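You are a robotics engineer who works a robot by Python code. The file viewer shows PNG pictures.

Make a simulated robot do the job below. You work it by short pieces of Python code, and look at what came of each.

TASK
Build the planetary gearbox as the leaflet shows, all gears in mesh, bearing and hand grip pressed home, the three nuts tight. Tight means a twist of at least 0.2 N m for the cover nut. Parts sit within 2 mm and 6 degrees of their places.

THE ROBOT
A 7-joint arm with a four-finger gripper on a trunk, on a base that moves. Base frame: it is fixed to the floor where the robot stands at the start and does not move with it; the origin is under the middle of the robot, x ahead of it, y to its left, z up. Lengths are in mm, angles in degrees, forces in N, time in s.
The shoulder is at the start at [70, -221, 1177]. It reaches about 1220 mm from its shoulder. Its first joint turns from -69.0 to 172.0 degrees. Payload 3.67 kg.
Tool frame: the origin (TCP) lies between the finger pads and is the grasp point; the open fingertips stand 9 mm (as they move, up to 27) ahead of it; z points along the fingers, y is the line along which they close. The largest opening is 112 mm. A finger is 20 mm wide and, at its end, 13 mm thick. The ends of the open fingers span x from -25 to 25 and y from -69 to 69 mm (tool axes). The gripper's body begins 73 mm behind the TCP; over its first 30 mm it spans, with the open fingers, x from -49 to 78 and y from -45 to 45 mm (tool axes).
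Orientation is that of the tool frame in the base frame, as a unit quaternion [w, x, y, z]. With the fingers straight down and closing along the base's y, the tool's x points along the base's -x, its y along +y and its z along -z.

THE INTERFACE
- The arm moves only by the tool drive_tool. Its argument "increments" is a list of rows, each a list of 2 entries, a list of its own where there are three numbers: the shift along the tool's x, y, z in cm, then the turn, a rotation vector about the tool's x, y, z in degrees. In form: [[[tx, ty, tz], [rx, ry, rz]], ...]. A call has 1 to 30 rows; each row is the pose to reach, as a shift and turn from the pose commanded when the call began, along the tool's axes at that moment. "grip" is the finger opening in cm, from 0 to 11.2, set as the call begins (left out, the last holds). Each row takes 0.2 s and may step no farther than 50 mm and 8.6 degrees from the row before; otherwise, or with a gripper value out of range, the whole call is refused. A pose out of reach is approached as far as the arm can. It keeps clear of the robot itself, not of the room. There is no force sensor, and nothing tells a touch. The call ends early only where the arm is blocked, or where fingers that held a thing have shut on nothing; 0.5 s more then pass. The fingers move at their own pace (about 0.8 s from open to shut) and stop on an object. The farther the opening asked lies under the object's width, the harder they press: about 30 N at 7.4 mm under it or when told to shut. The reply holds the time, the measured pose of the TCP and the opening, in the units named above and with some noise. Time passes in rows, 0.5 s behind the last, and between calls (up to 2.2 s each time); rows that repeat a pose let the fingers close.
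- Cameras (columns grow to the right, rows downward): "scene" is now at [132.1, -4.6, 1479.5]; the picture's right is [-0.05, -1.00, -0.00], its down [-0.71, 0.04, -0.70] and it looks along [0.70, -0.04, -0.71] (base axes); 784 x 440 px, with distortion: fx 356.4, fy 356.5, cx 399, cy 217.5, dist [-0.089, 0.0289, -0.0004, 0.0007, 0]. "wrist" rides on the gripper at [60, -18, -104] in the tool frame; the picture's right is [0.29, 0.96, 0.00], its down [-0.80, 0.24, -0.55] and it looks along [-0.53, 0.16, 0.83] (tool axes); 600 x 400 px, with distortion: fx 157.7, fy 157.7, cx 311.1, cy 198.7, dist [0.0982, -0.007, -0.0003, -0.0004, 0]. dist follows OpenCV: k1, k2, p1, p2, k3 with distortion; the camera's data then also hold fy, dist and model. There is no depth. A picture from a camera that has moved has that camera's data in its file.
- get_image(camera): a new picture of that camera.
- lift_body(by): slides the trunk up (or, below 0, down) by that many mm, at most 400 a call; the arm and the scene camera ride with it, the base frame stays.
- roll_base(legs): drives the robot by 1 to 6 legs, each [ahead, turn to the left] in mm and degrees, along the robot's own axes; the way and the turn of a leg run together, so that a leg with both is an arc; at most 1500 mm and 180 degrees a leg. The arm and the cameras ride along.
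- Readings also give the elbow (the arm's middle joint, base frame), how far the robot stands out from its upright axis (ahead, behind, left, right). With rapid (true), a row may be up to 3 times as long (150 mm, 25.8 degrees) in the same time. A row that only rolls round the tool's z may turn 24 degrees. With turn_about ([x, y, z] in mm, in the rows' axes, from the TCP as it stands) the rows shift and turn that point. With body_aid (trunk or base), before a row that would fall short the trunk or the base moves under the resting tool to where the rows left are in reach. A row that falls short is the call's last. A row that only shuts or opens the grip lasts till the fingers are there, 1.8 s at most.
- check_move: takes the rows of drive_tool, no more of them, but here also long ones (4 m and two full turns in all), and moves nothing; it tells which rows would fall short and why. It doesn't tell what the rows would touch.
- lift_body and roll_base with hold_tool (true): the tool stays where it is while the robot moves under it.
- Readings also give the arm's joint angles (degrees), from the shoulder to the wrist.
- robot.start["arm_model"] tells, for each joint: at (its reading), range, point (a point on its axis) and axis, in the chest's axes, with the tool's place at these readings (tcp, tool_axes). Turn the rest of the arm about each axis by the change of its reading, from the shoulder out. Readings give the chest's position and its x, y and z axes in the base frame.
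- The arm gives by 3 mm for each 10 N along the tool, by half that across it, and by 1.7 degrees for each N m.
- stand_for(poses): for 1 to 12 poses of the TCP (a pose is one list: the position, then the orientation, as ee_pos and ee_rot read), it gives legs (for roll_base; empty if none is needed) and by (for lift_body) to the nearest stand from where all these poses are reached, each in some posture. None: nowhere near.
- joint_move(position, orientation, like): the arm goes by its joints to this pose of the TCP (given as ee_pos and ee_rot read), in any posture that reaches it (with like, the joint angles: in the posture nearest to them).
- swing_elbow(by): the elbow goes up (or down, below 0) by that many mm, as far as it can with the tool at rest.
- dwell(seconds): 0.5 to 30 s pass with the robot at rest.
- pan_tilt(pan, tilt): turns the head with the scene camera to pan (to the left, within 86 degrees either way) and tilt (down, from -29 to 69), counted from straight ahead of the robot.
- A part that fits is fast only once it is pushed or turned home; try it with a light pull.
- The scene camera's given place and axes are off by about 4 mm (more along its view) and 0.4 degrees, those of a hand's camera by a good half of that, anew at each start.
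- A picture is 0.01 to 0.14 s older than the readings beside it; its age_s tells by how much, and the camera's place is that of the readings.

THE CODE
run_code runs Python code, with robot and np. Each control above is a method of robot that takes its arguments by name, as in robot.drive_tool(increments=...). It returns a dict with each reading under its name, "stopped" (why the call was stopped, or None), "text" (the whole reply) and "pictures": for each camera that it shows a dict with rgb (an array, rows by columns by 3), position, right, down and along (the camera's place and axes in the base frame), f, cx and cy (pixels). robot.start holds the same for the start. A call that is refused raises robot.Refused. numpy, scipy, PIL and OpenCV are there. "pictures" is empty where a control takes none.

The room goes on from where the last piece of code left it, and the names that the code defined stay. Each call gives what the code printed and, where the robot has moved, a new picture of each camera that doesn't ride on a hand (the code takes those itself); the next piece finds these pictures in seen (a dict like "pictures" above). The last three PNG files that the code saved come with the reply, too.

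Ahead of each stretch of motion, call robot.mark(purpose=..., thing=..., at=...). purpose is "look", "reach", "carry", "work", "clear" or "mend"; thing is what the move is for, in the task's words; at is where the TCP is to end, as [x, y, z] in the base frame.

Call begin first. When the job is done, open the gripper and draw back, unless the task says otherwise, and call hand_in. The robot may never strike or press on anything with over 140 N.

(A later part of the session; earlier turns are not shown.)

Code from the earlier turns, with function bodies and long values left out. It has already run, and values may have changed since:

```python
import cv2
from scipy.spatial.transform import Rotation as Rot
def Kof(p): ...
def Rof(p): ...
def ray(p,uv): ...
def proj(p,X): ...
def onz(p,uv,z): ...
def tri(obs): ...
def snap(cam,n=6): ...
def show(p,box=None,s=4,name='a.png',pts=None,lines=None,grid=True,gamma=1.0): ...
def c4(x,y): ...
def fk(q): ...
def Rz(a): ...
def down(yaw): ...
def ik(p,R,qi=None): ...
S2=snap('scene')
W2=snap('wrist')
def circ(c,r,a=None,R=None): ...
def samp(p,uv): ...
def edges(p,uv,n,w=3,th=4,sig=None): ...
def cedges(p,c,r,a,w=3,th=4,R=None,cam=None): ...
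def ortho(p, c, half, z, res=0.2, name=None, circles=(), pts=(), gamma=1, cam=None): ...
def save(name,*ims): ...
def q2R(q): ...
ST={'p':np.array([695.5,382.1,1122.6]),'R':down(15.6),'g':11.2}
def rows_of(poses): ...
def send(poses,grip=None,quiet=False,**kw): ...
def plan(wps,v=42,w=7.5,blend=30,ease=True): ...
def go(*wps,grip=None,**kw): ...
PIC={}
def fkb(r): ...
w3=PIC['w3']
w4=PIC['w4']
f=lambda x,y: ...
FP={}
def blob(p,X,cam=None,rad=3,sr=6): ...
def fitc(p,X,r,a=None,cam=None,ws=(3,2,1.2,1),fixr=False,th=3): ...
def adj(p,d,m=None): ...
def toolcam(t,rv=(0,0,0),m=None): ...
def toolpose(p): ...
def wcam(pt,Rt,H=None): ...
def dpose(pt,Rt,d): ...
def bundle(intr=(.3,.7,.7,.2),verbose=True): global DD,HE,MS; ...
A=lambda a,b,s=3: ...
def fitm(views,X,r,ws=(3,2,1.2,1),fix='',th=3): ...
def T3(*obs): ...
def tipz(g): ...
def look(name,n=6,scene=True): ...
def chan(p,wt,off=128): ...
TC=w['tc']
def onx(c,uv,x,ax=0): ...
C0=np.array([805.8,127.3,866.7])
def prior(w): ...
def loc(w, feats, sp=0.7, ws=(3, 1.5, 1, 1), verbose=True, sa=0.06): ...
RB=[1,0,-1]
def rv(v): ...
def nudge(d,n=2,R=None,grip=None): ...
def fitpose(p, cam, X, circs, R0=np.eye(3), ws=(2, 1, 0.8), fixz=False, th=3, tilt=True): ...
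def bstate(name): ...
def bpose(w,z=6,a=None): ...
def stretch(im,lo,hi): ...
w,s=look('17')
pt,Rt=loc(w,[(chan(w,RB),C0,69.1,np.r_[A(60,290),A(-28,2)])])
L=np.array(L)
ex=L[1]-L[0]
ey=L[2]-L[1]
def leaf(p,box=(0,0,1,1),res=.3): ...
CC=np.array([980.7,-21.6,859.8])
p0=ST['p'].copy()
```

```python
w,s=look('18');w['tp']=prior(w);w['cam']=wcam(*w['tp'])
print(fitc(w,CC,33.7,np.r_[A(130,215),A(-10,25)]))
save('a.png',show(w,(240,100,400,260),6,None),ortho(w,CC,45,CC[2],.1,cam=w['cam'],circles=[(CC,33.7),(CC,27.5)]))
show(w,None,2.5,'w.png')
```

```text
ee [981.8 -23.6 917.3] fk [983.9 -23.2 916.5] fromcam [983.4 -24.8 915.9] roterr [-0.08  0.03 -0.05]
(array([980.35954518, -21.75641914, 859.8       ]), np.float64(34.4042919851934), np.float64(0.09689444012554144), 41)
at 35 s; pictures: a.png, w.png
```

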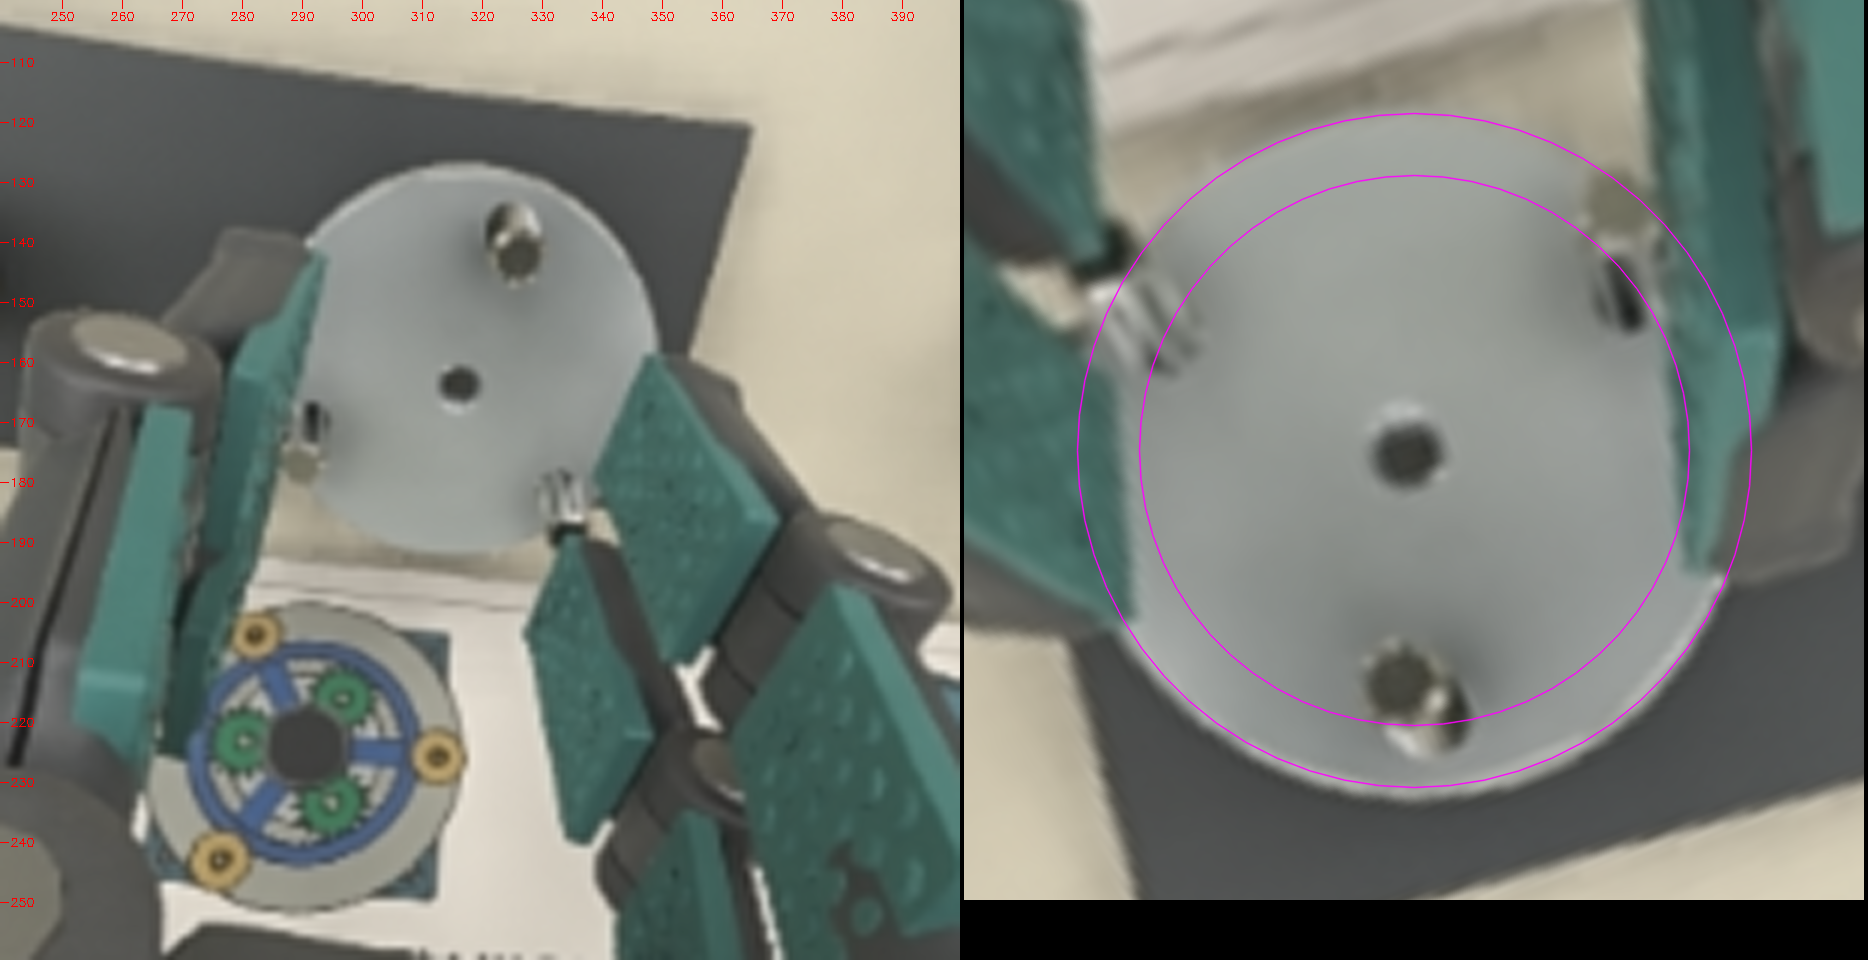

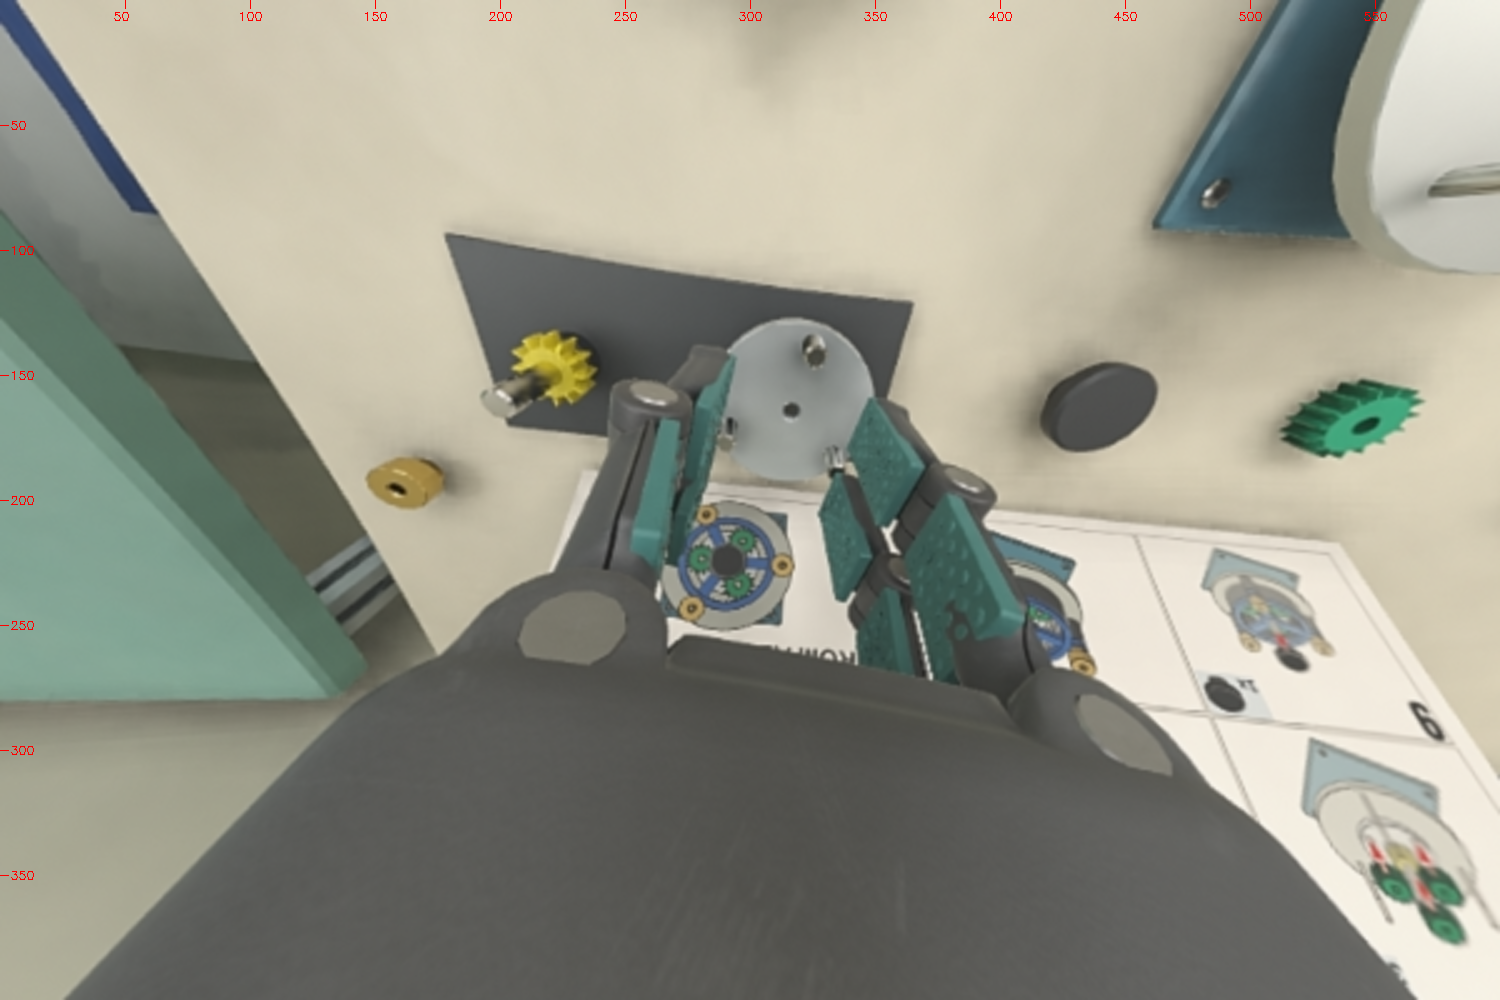

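```python
CC=np.array([980.6,-21.3,859.8])
for uv in [(325.5,142.8),(290,177)]:
    d=onz(w['cam'],uv,877)-CC;print(d,np.hypot(*d[:2]),np.degrees(np.arctan2(d[1],d[0])))
R_=down(4.5)
send([([984.6,-20.8,z],R_) for z in (914,911,905,898,892,889.5)],grip=68)
w,s=look('19');w['tp']=prior(w);w['cam']=wcam(*w['tp'])
c=fitc(w,CC,34.3,np.r_[A(130,235),A(-20,35)]);print(c,w['tp'][1].T@(c[0]-w['tp'][0]))
save('a.png',show(w,(240,100,400,260),6,None),show(s,(425,120,535,210),8,None))
```

```text
[-26.39590709  -2.25928649  17.2       ] 26.492419414255203 -175.10784570991333
[ 15.54502746 -21.11395551  17.2       ] 26.219210438809405 -53.6378569749237
t 36.5 cmd [984.6 -20.8 889.5] err [-1.9 -0.3  1.3] [ 0.    0.   -0.03] gap 68.5 q [131  52  54 112 -68 -80  61] chest z 977.0
ee [982.7 -21.1 890.8] fk [984.  -21.4 890.6] fromcam [982.3 -21.7 889.4] roterr [-0.03  0.12  0.04]
(array([979.67926731, -21.62555799, 859.8       ]), np.float64(34.08377052695448), np.float64(0.10189174016012979), 54) [ 2.74776715  0.02683317 30.28850071]
at 36 s; pictures: scene, a.png
```

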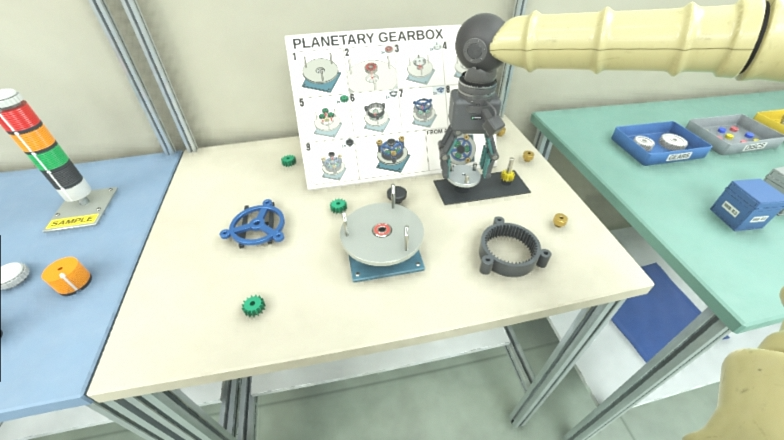

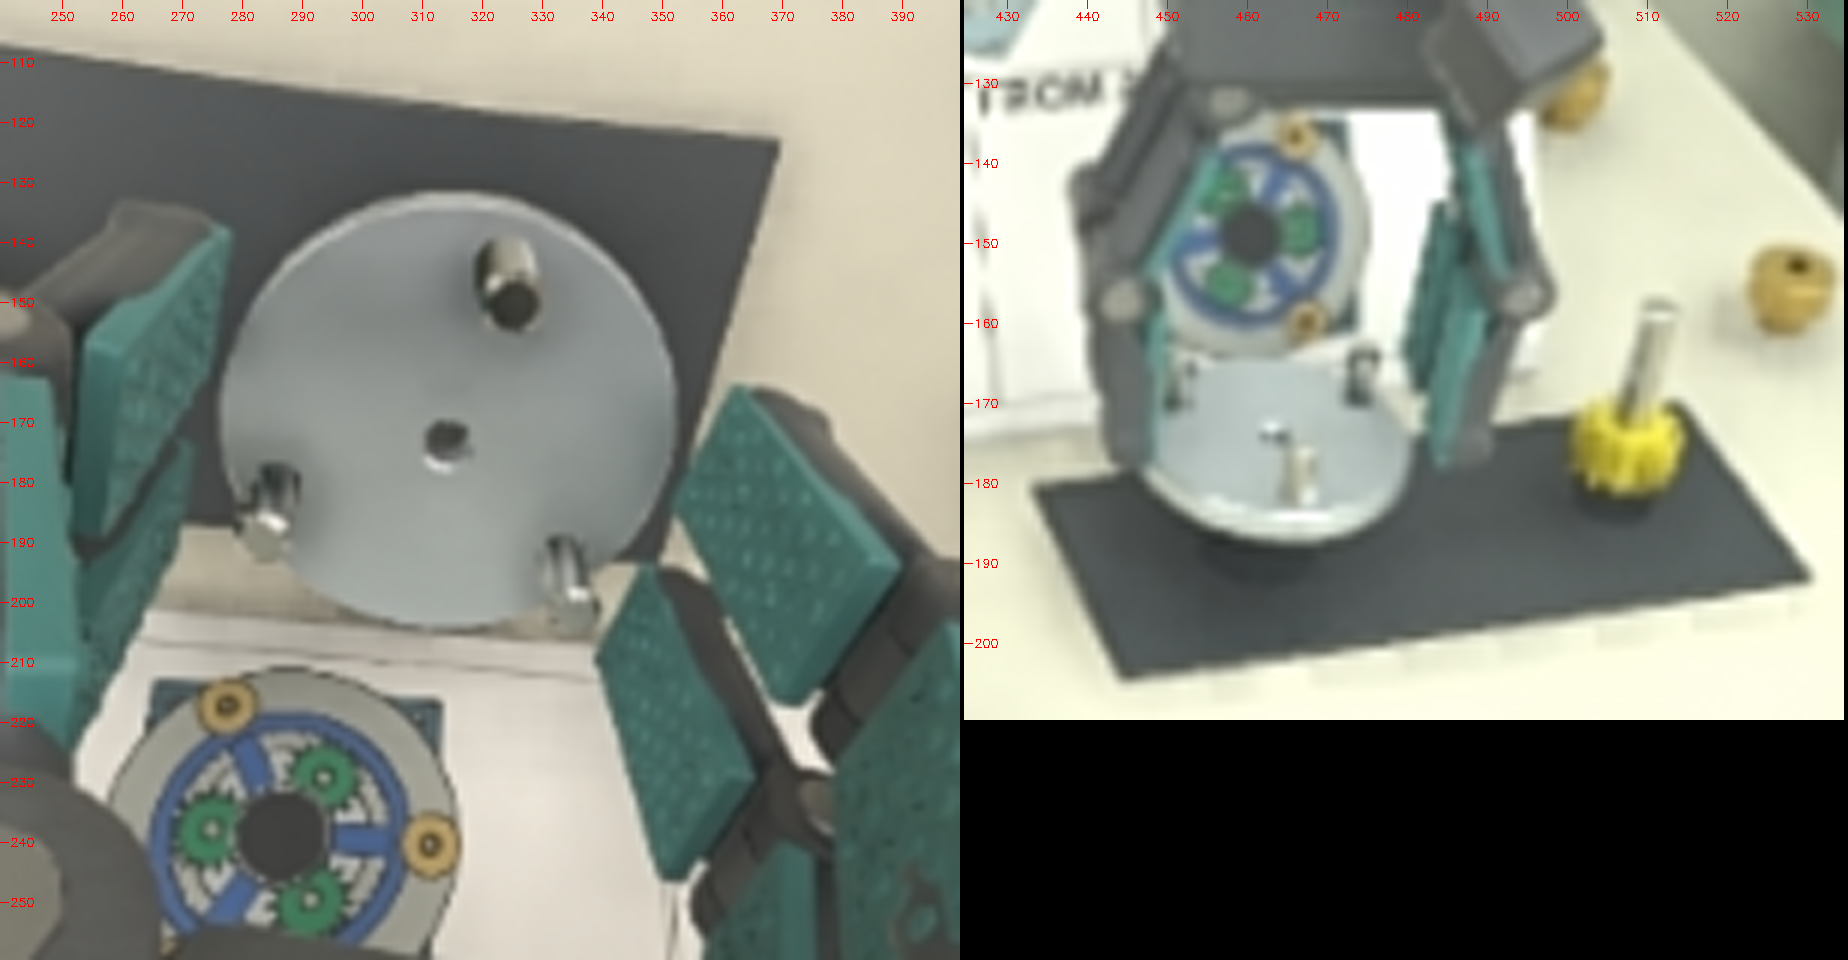

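```python
send([(ST['p'],R_)],grip=43)
w=look('20',scene=False)
print(fitc(w,[2.7,0,30.3],34.1,np.r_[A(-50,50),A(150,200)],cam=TC))
assert 48<ST['r']['finger_gap']<57
robot.mark(purpose='carry',thing='planet carrier',at=[808.5,126.7,906])
p0=ST['p'].copy()
go((p0+[0,0,45],R_),(p0+[0,0,98],R_),([809.2,127.4,987],down(-14)),([809.2,127.4,945],down(-14)),blend=21,v=38)
w,s=look('21');DISC=lambda w,a=np.r_[A(60,290)]:[(chan(w,RB),C0,69.1,a)]
pt,Rt=loc(w,DISC(w))
c=fitc(w,[2.7,0,30.3],34.1,np.r_[A(-50,50),A(150,200)],cam=TC);print(c)
save('a.png',show(w,(220,60,400,240),5,None,lines=[proj(w['cam'],circ(C0,69.1))]),show(s,(330,160,440,285),8,None))
```

```text
t 37.1 cmd [984.6 -20.8 889.5] err [-2.  -0.3  2.6] [ 0.    0.   -0.03] gap 54.9 q [131  52  54 112 -68 -80  61] chest z 977.1
ee [982.6 -21.1 892.1] fk [984.  -20.7 891.9] fromcam [982.8 -21.1 890.7] roterr [-0.09  0.12 -0.  ]
(array([ 3.45076685, -0.79244302, 30.3       ]), np.float64(34.117838767948015), np.float64(0.18381521850052246), 51)
t 38.6 cmd [809.2 127.4 945. ] err [ 149.2 -125.    41.6] [-0.36 -0.07 15.83] gap 43.4 q [137  49  57 110 -61 -86  65] chest z 976.8
STOPPED t: 38.6
ee_pos: [958.4, 2.4, 986.6]
ee_rot: [0.001, -0.016, 1.0, -0.003]
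finger_gap: 43.4
joint angles: [136.8, 49.3, 57.3, 110.3, -61.4, -86.0, 65.0]
elbow: [739.1, -424.1, 1225.0]
joints allow a turn about the tool's z of: [180.0, -240.0]
trunk travel left (down, up): [-425.0, 415.0]
robot x, y, heading: [261.3, 61.0, 15.5]
stands out: [715.0, 280.0, 300.0, 692.0]
chest position: [260.3, 60.7, 976.8]
chest axes: [[0.9635, 0.2678, -0.0003], [-0.2678, 0.9635, 0.0011], [0.0006, -0.001, 1.0]]
head pan, tilt: [-12.0, 43.0]
stopped in row 5: the held thing left the tool; the commanded pose is now the measured one
Traceback (most recent call last):
  File "code39", line 8, in <module>
    go((p0+[0,0,45],R_),(p0+[0,0,98],R_),([809.2,127.4,987],down(-14)),([809.2,127.4,945],down(-14)),blend=21,v=38)
    ~~^^^^^^^^^^^^^^^^^^^^^^^^^^^^^^^^^^^^^^^^^^^^^^^^^^^^^^^^^^^^^^^^^^^^^^^^^^^^^^^^^^^^^^^^^^^^^^^^^^^^^^^^^^^^^
  File "code8", line 37, in go
    for i in range(0,len(ps),30): r=send(ps[i:i+30],grip if i==0 else None)
                                    ~~~~^^^^^^^^^^^^^^^^^^^^^^^^^^^^^^^^^^^
  File "code8", line 14, in send
    if r['stopped']: print('STOPPED',r['text']); raise RuntimeError('stopped')
                                                 ^^^^^^^^^^^^^^^^^^^^^^^^^^^^^
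RuntimeError: stopped
at 39 s; pictures: scene
```

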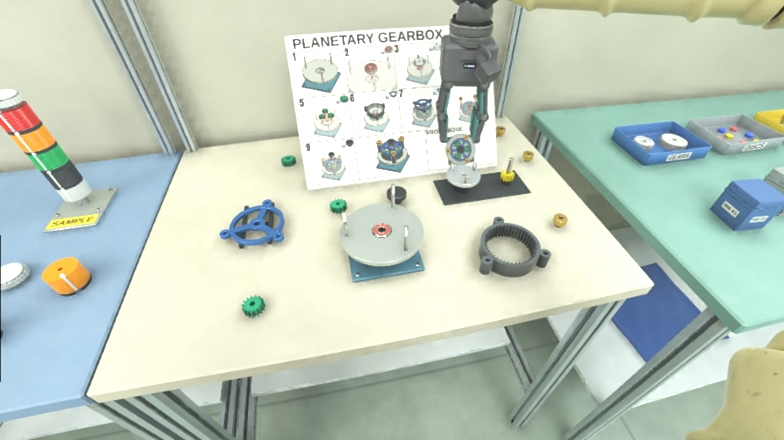

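```python
w,s=look('21');w['tp']=prior(w);w['cam']=wcam(*w['tp']);ST['p']=w['tp'][0].copy();ST['R']=w['tp'][1].copy()
print(fitc(w,CC,34.1,np.r_[A(130,235),A(-20,35)]))
save('a.png',show(PIC['w19'],(250,115,385,230),7,None),show(PIC['w20'],(250,115,385,230),7,None))
save('b.png',show(w,(230,100,365,215),7,None),show(s,(425,120,535,210),8,None))
show(w4,(435,245,525,320),12,'c.png')
```

```text
ee [958.4   2.4 986.6] fk [958.6   3.  987. ] fromcam [957.6   2.4 987.5] roterr [-0.25  0.03 15.73]
(array([979.97363211, -21.72807796, 859.8       ]), np.float64(34.421718624014375), np.float64(0.21893442525567589), 51)
at 39 s; pictures: a.png, b.png, c.png
```

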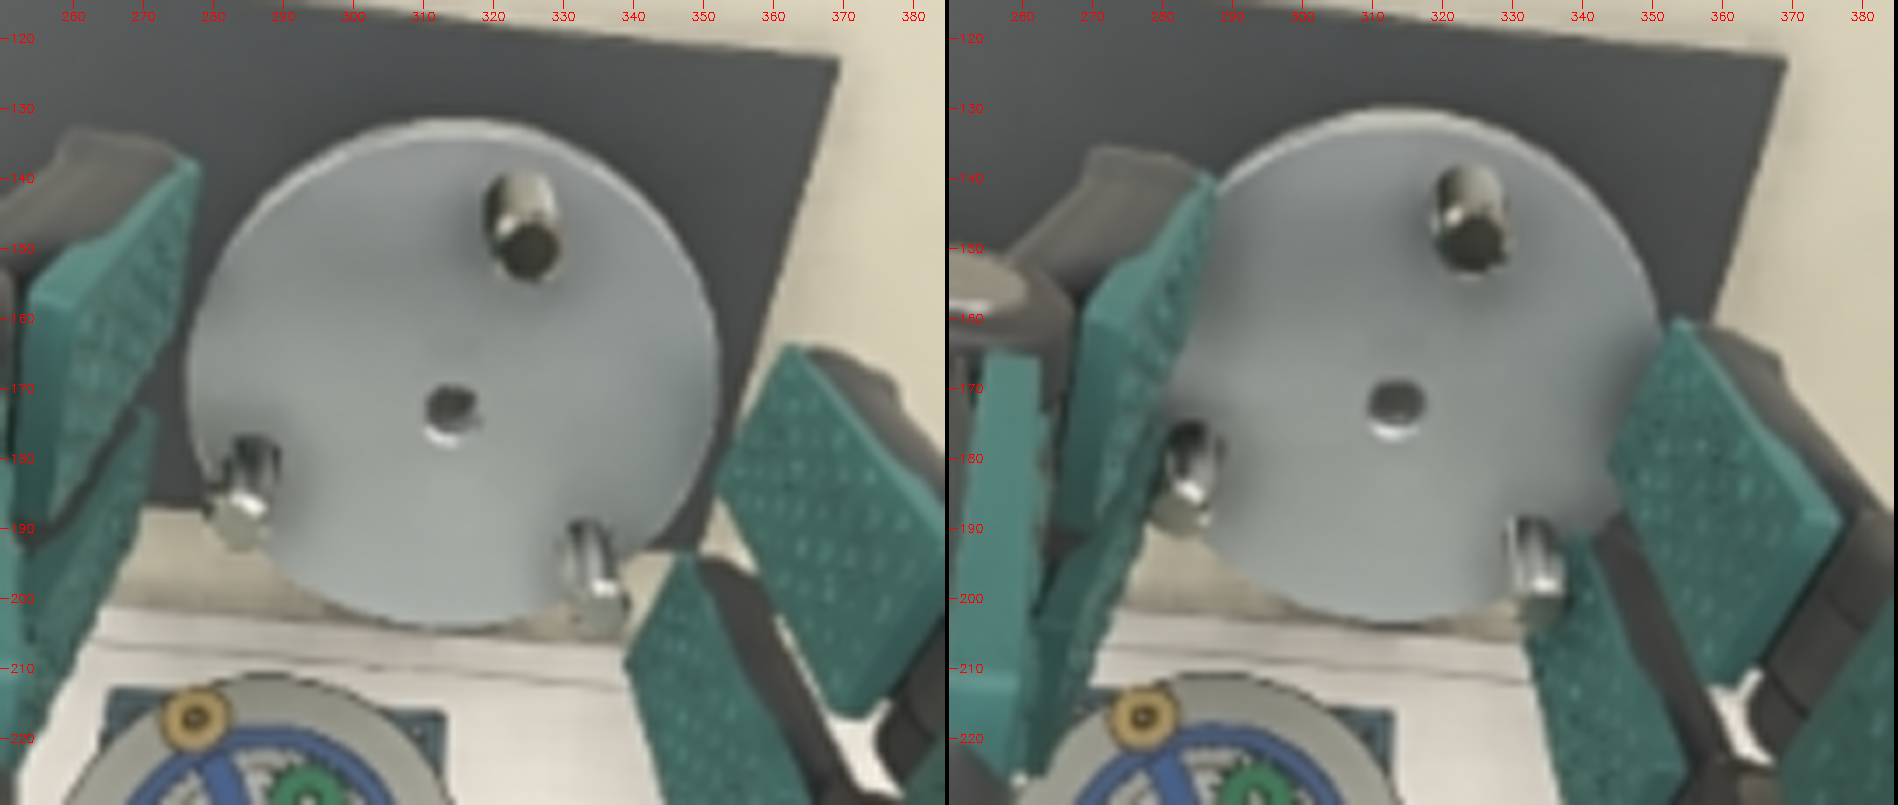

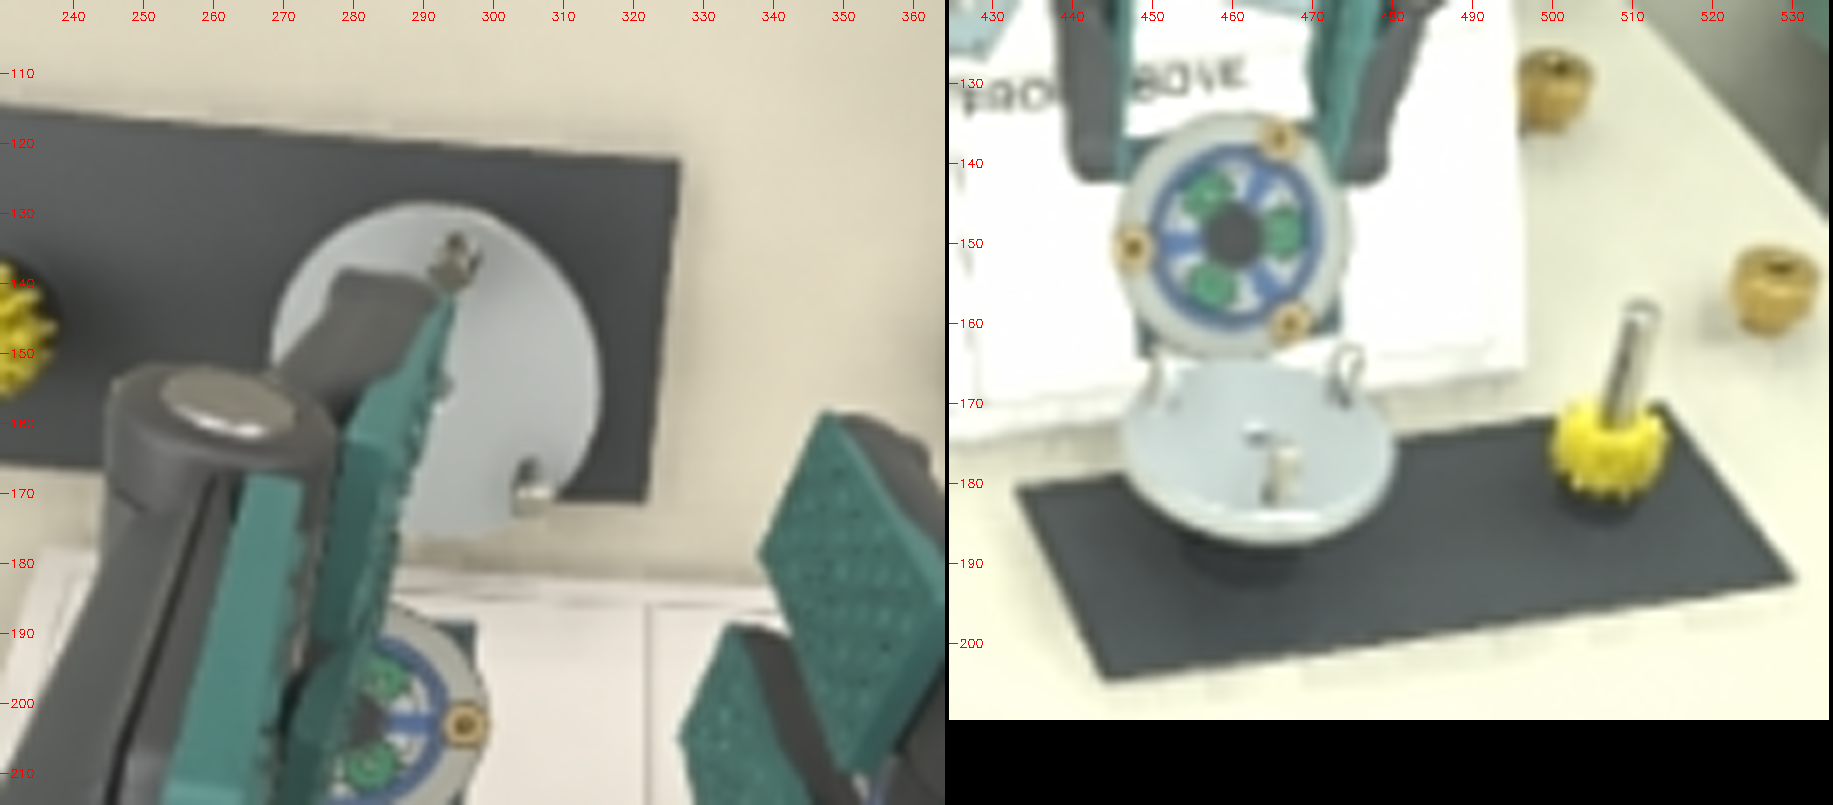

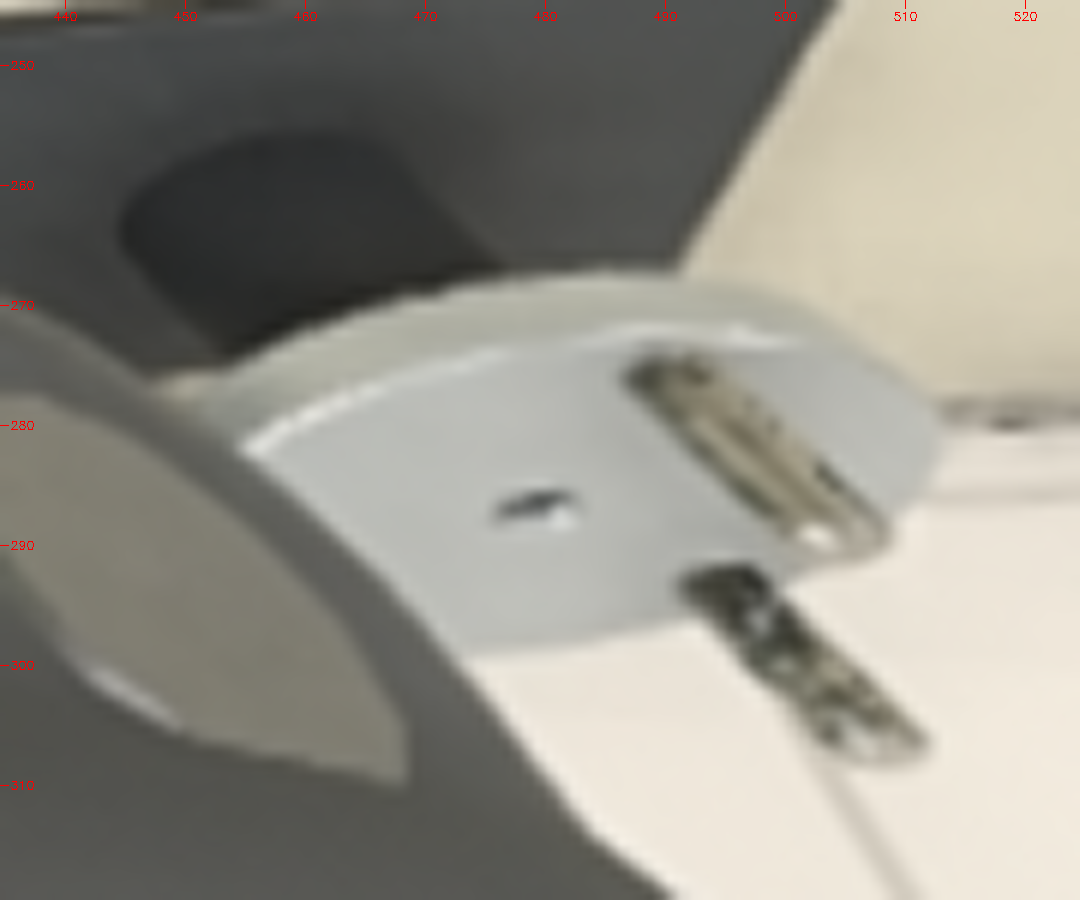

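```python
CC=np.array([980.4,-21.6,859.8])
robot.mark(purpose='mend',thing='planet carrier',at=[980.4,-21.6,878])
R_=down(35)
go(([981,-21.2,915],R_),([981,-21.2,890],R_),grip=80,v=32)
send([([981,-21.2,z],R_) for z in (884,880,878)])
def cstate(name,z=None,box=(425,120,535,210)):
    w,s=look(name);w['tp']=prior(w);w['cam']=wcam(*w['tp'])
    z=w['tp'][0][2]-CC[2] if z is None else z
    c=fitc(w,[0,0,z],33.7,np.r_[A(-65,65),A(130,235)],cam=TC,ws=(4,3,2,1));h=fitc(w,c[0],3,cam=TC,ws=(2,1.5,1));print('disc in tool',c,'hole',h)
    save('a.png',show(w,(240,110,400,250),6,None,lines=[proj(TC,circ(c[0],c[1]))]),show(s,box,8,None))
    return w,s
w,s=cstate('22')
```

```text
t 40.3 cmd [981.  -21.2 890. ] err [ 1.7 -0.5  0.1] [-0.29  0.15  0.28] gap 80.3 q [128  53  57 112 -70 -82  31] chest z 976.8
t 41.2 cmd [981.  -21.2 878. ] err [ 0.8  1.9 -0.2] [-0.29  0.15  0.28] gap 80.3 q [128  53  56 112 -70 -81  31] chest z 976.8
ee [981.8 -19.3 877.8] fk [981.8 -19.4 877.5] fromcam [982.6 -20.9 877.8] roterr [-0.24  0.18  0.14]
disc in tool (array([ 1.54881829, -0.38219557, 17.98856927]), np.float64(33.98116514299059), np.float64(0.21819167740217948), 78) hole (array([ 1.86393787, -0.19577883, 17.98856927]), np.float64(3.3830986141353456), np.float64(0.09123678340255335), 90)
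at 41 s; pictures: scene, a.png
```

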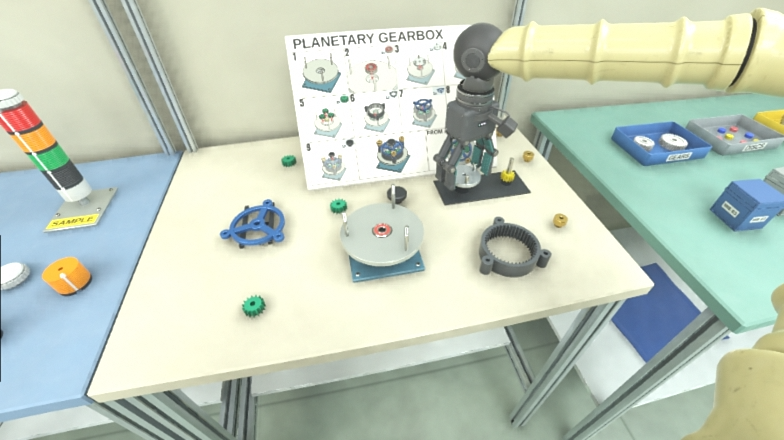

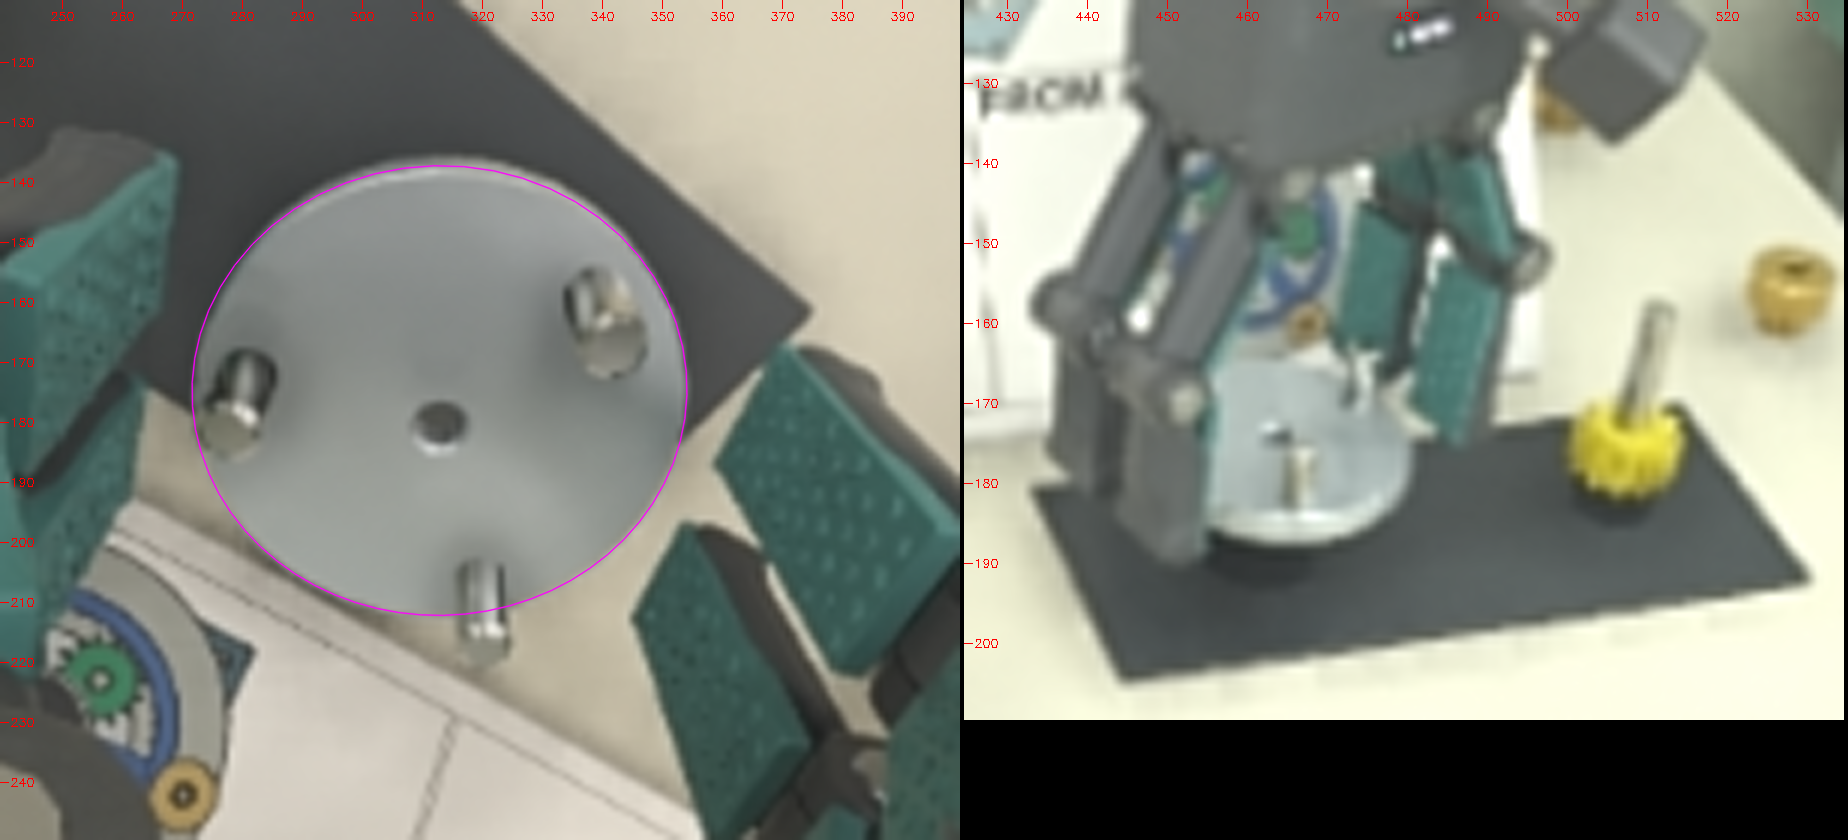

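```python
def trim(w,k=.7):
    e=np.degrees(Rot.from_matrix(w['tp'][1]@ST['R'].T).as_rotvec());ST['R']=rv(k*e)@ST['R']
trim(w)
nudge(R_@[1.7,-.3,2],n=3,R=R_)
send([(ST['p'],R_)]*2,grip=55)
w,s=cstate('23')
```

```text
t 42.1 cmd [979.8 -22.4 876. ] err [ 0.6  0.7 -0.6] [-0.29  0.15  0.28] gap 80.3 q [128  53  56 113 -71 -80  32] chest z 976.8
t 43.1 cmd [979.8 -22.4 876. ] err [ 1.6  1.5 -0.9] [ 0.14 -0.07  0.28] gap 66.7 q [128  53  56 113 -71 -80  32] chest z 976.8
ee [981.4 -20.9 875.1] fk [980.5 -20.7 875.6] fromcam [980.7 -21.2 874.6] roterr [ 0.25 -0.08  0.16]
disc in tool (array([ 0.70221623, -1.03425883, 15.0370471 ]), np.float64(33.80191130763888), np.float64(0.19652722955480706), 78) hole (array([ 0.28871135, -0.57516656, 15.0370471 ]), np.float64(3.348786029311406), np.float64(0.1136842334678545), 90)
at 43 s; pictures: scene, a.png
```

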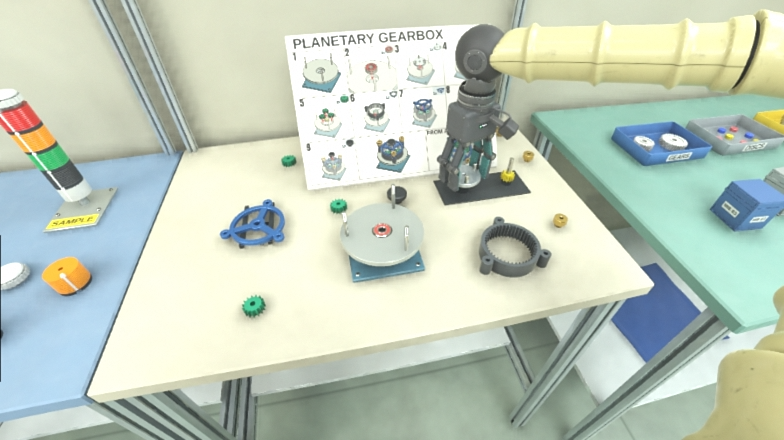

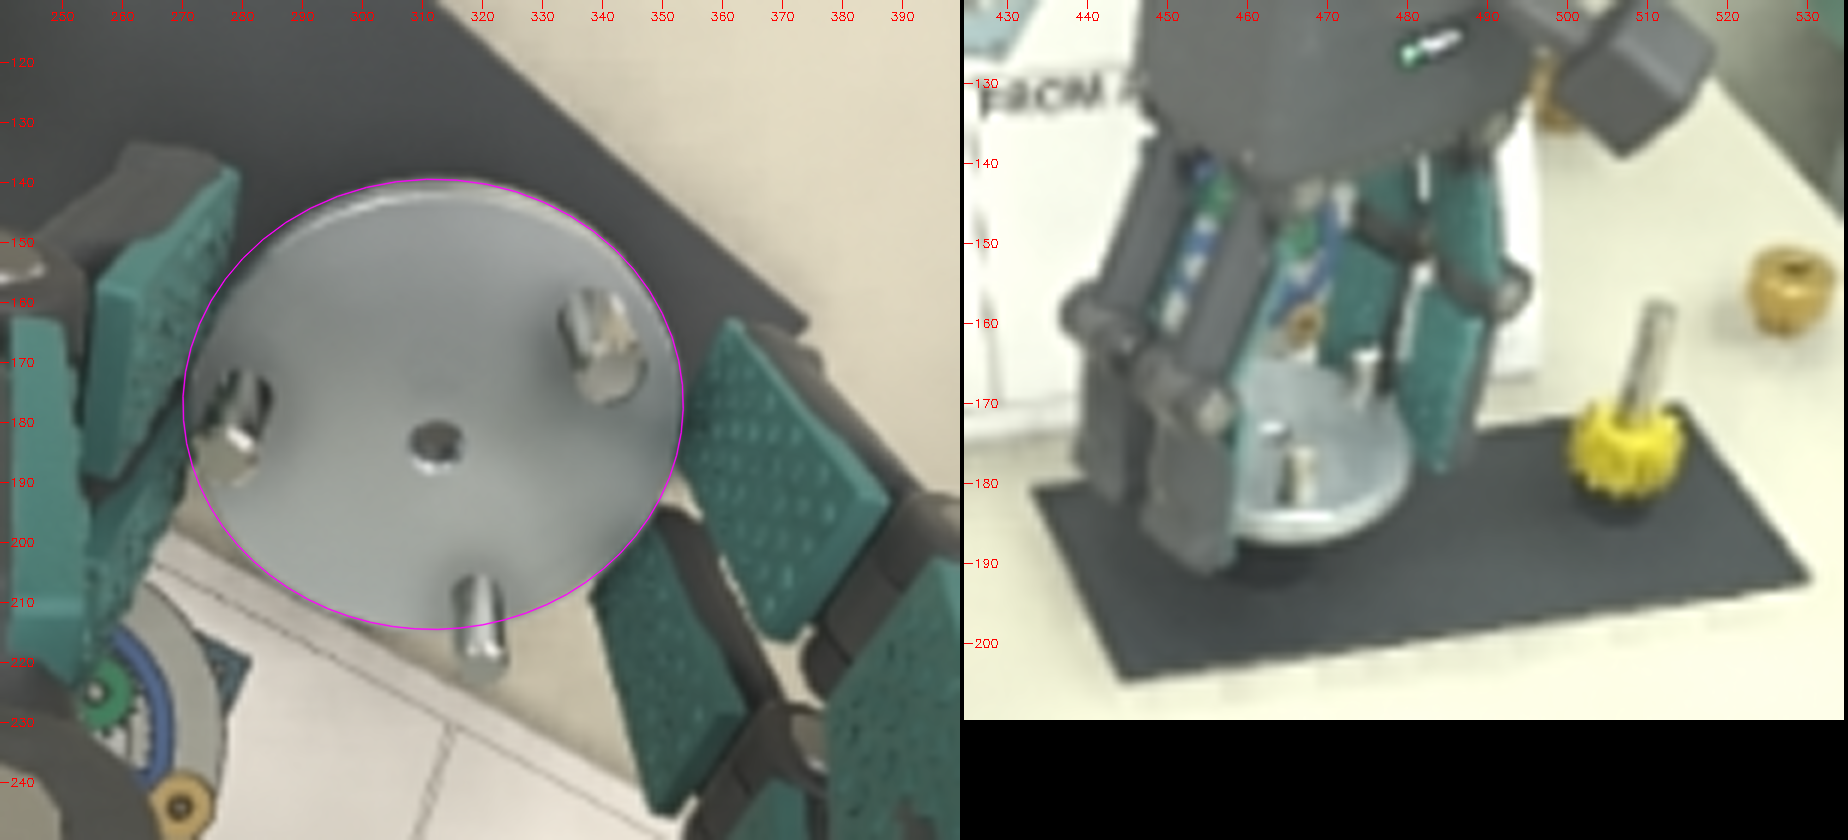

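```python
robot.mark(purpose='carry',thing='planet carrier',at=[805.8,127.3,891])
send([([980.5,-21.5,z],R_) for z in (878,881,885,889,893,897,901,905,909,914,920)])
w,s=cstate('24',15.3,(425,100,535,210))
```

```text
t 45.7 cmd [980.5 -21.5 920. ] err [ 1.9 -0.4  1.8] [ 0.14 -0.07  0.28] gap 66.7 q [131  53  58 111 -68 -84  30] chest z 974.9
ee [982.4 -21.9 921.8] fk [980.5 -22.4 919.7] fromcam [980.9 -20.9 920.3] roterr [ 0.1  -0.05  0.31]
disc in tool (array([ 0.47873579, -0.92200294, 15.3       ]), np.float64(34.006676899920684), np.float64(0.23228388033577996), 77) hole (array([ 0.1580753 , -0.46516907, 15.3       ]), np.float64(3.345414766565315), np.float64(0.09378556881325215), 90)
at 46 s; pictures: scene, a.png
```

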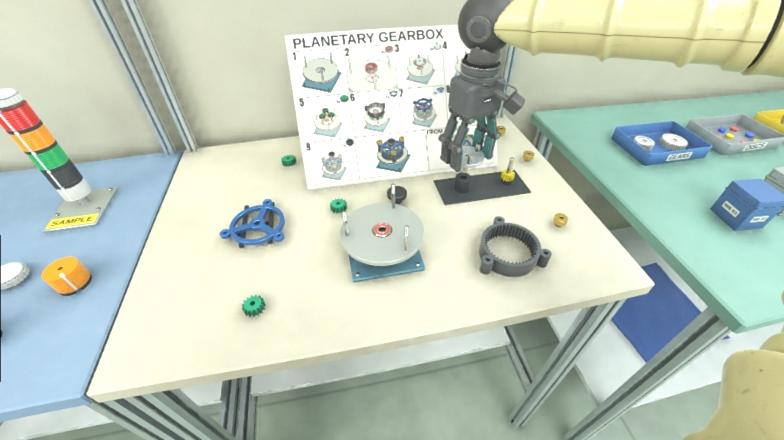

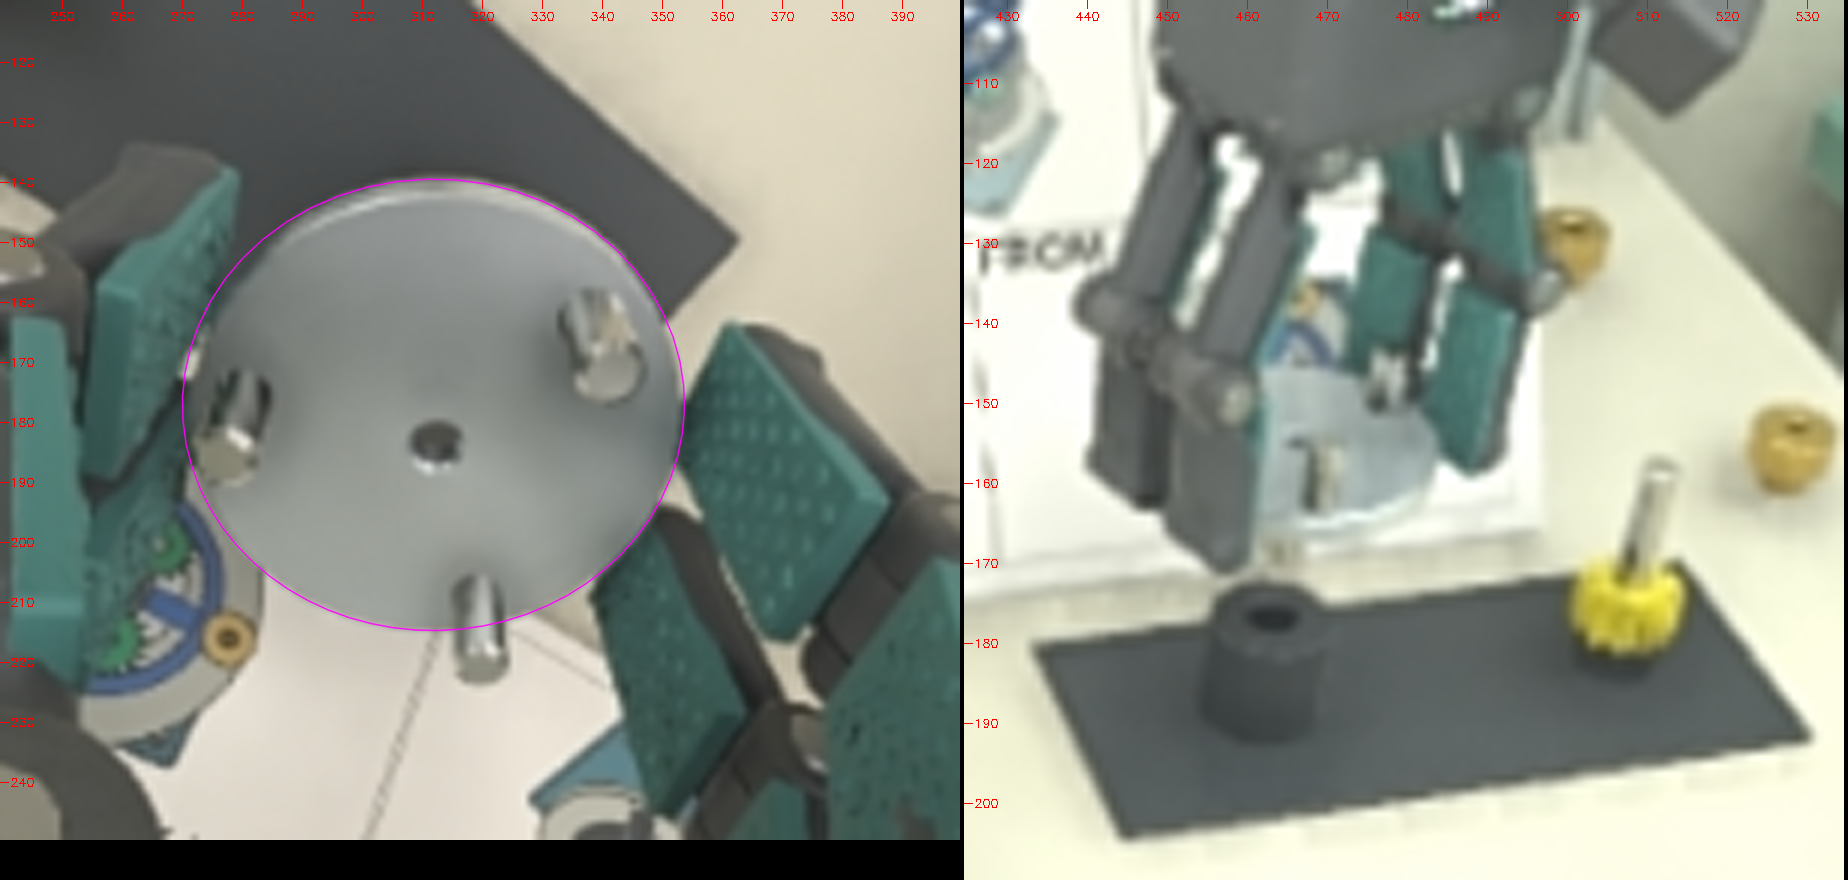

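```python
def intool(s,w):
    pt,Rt=w['tp'];c=dict(s['cam']);c['position']=Rt.T@(c['position']-pt)
    for k in('right','down','along'):c[k]=Rt.T@c[k]
    return c
SC=intool(s,w)
print('knuckle',onx(SC,(458.3,149.3),25),'tip',onx(SC,(459.7,170.6),25),'shaft',onx(s['cam'],(463.2,171),975.5))
for n,uv in [('w3',(148,144)),('w4',(260,157.5)),('w7',(277,163))]: print(n,PIC[n]['r']['finger_gap']/2,onx(TC,uv,25))
def orthoT(p,cam,x,yr,zr,res=.1):
    Y,Z=np.meshgrid(np.arange(*yr,res),np.arange(*zr,res));uv=proj(cam,np.stack([0*Y+x,Y,Z],-1)).astype(np.float32)
    im=np.clip(cv2.remap(p['rgb'].astype(np.float32),uv[...,0],uv[...,1],cv2.INTER_CUBIC),0,255).astype(np.uint8).copy()
    for y in range(int(yr[0]),int(yr[1]),5): X=int((y-yr[0])/res);cv2.line(im,(X,0),(X,8),(255,0,0));cv2.putText(im,str(y),(X-10,20),0,.4,(255,0,0))
    for z in range(int(zr[0]),int(zr[1]),5): X=int((z-zr[0])/res);cv2.line(im,(0,X),(8,X),(255,0,0));cv2.putText(im,str(z),(10,X+4),0,.4,(255,0,0))
    return im
save('a.png',orthoT(PIC['w7'],TC,24.5,(-50,0),(-35,35)),show(w3,(100,125,200,260),6,None,gamma=.7),show(s,(432,125,472,175),14,None,gamma=.8))
print(T3(('w7',(241.5,138.3)),('w3',(290.7,64)),('s2',(406.5,226.3))),T3(('w7',(408.3,185.2)),('w3',(384,146.5)),('s2',(344,212.8))))
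```

```text
knuckle [ 25.          46.31412028 -23.88103929] tip [25.         35.52965877 26.10454328] shaft [975.5        -19.18035532 869.55559227]
w3 55.85 [ 25.         -70.5117439  -37.79121988]
w4 22.95 [ 25.         -36.05639134 -20.79590924]
w7 15.15 [ 25.         -27.27161262 -21.57497487]
(array([764.5,  86. , 918.3]), [array([0.84, 0.26]), array([-0.17, -0.53]), array([ 0.12, -0.07])]) (array([790.5, 183.9, 916.6]), [array([-1.28, -0.22]), array([-0.02, -0.44]), array([-0.49, -0.38])])
at 46 s; pictures: a.png
```

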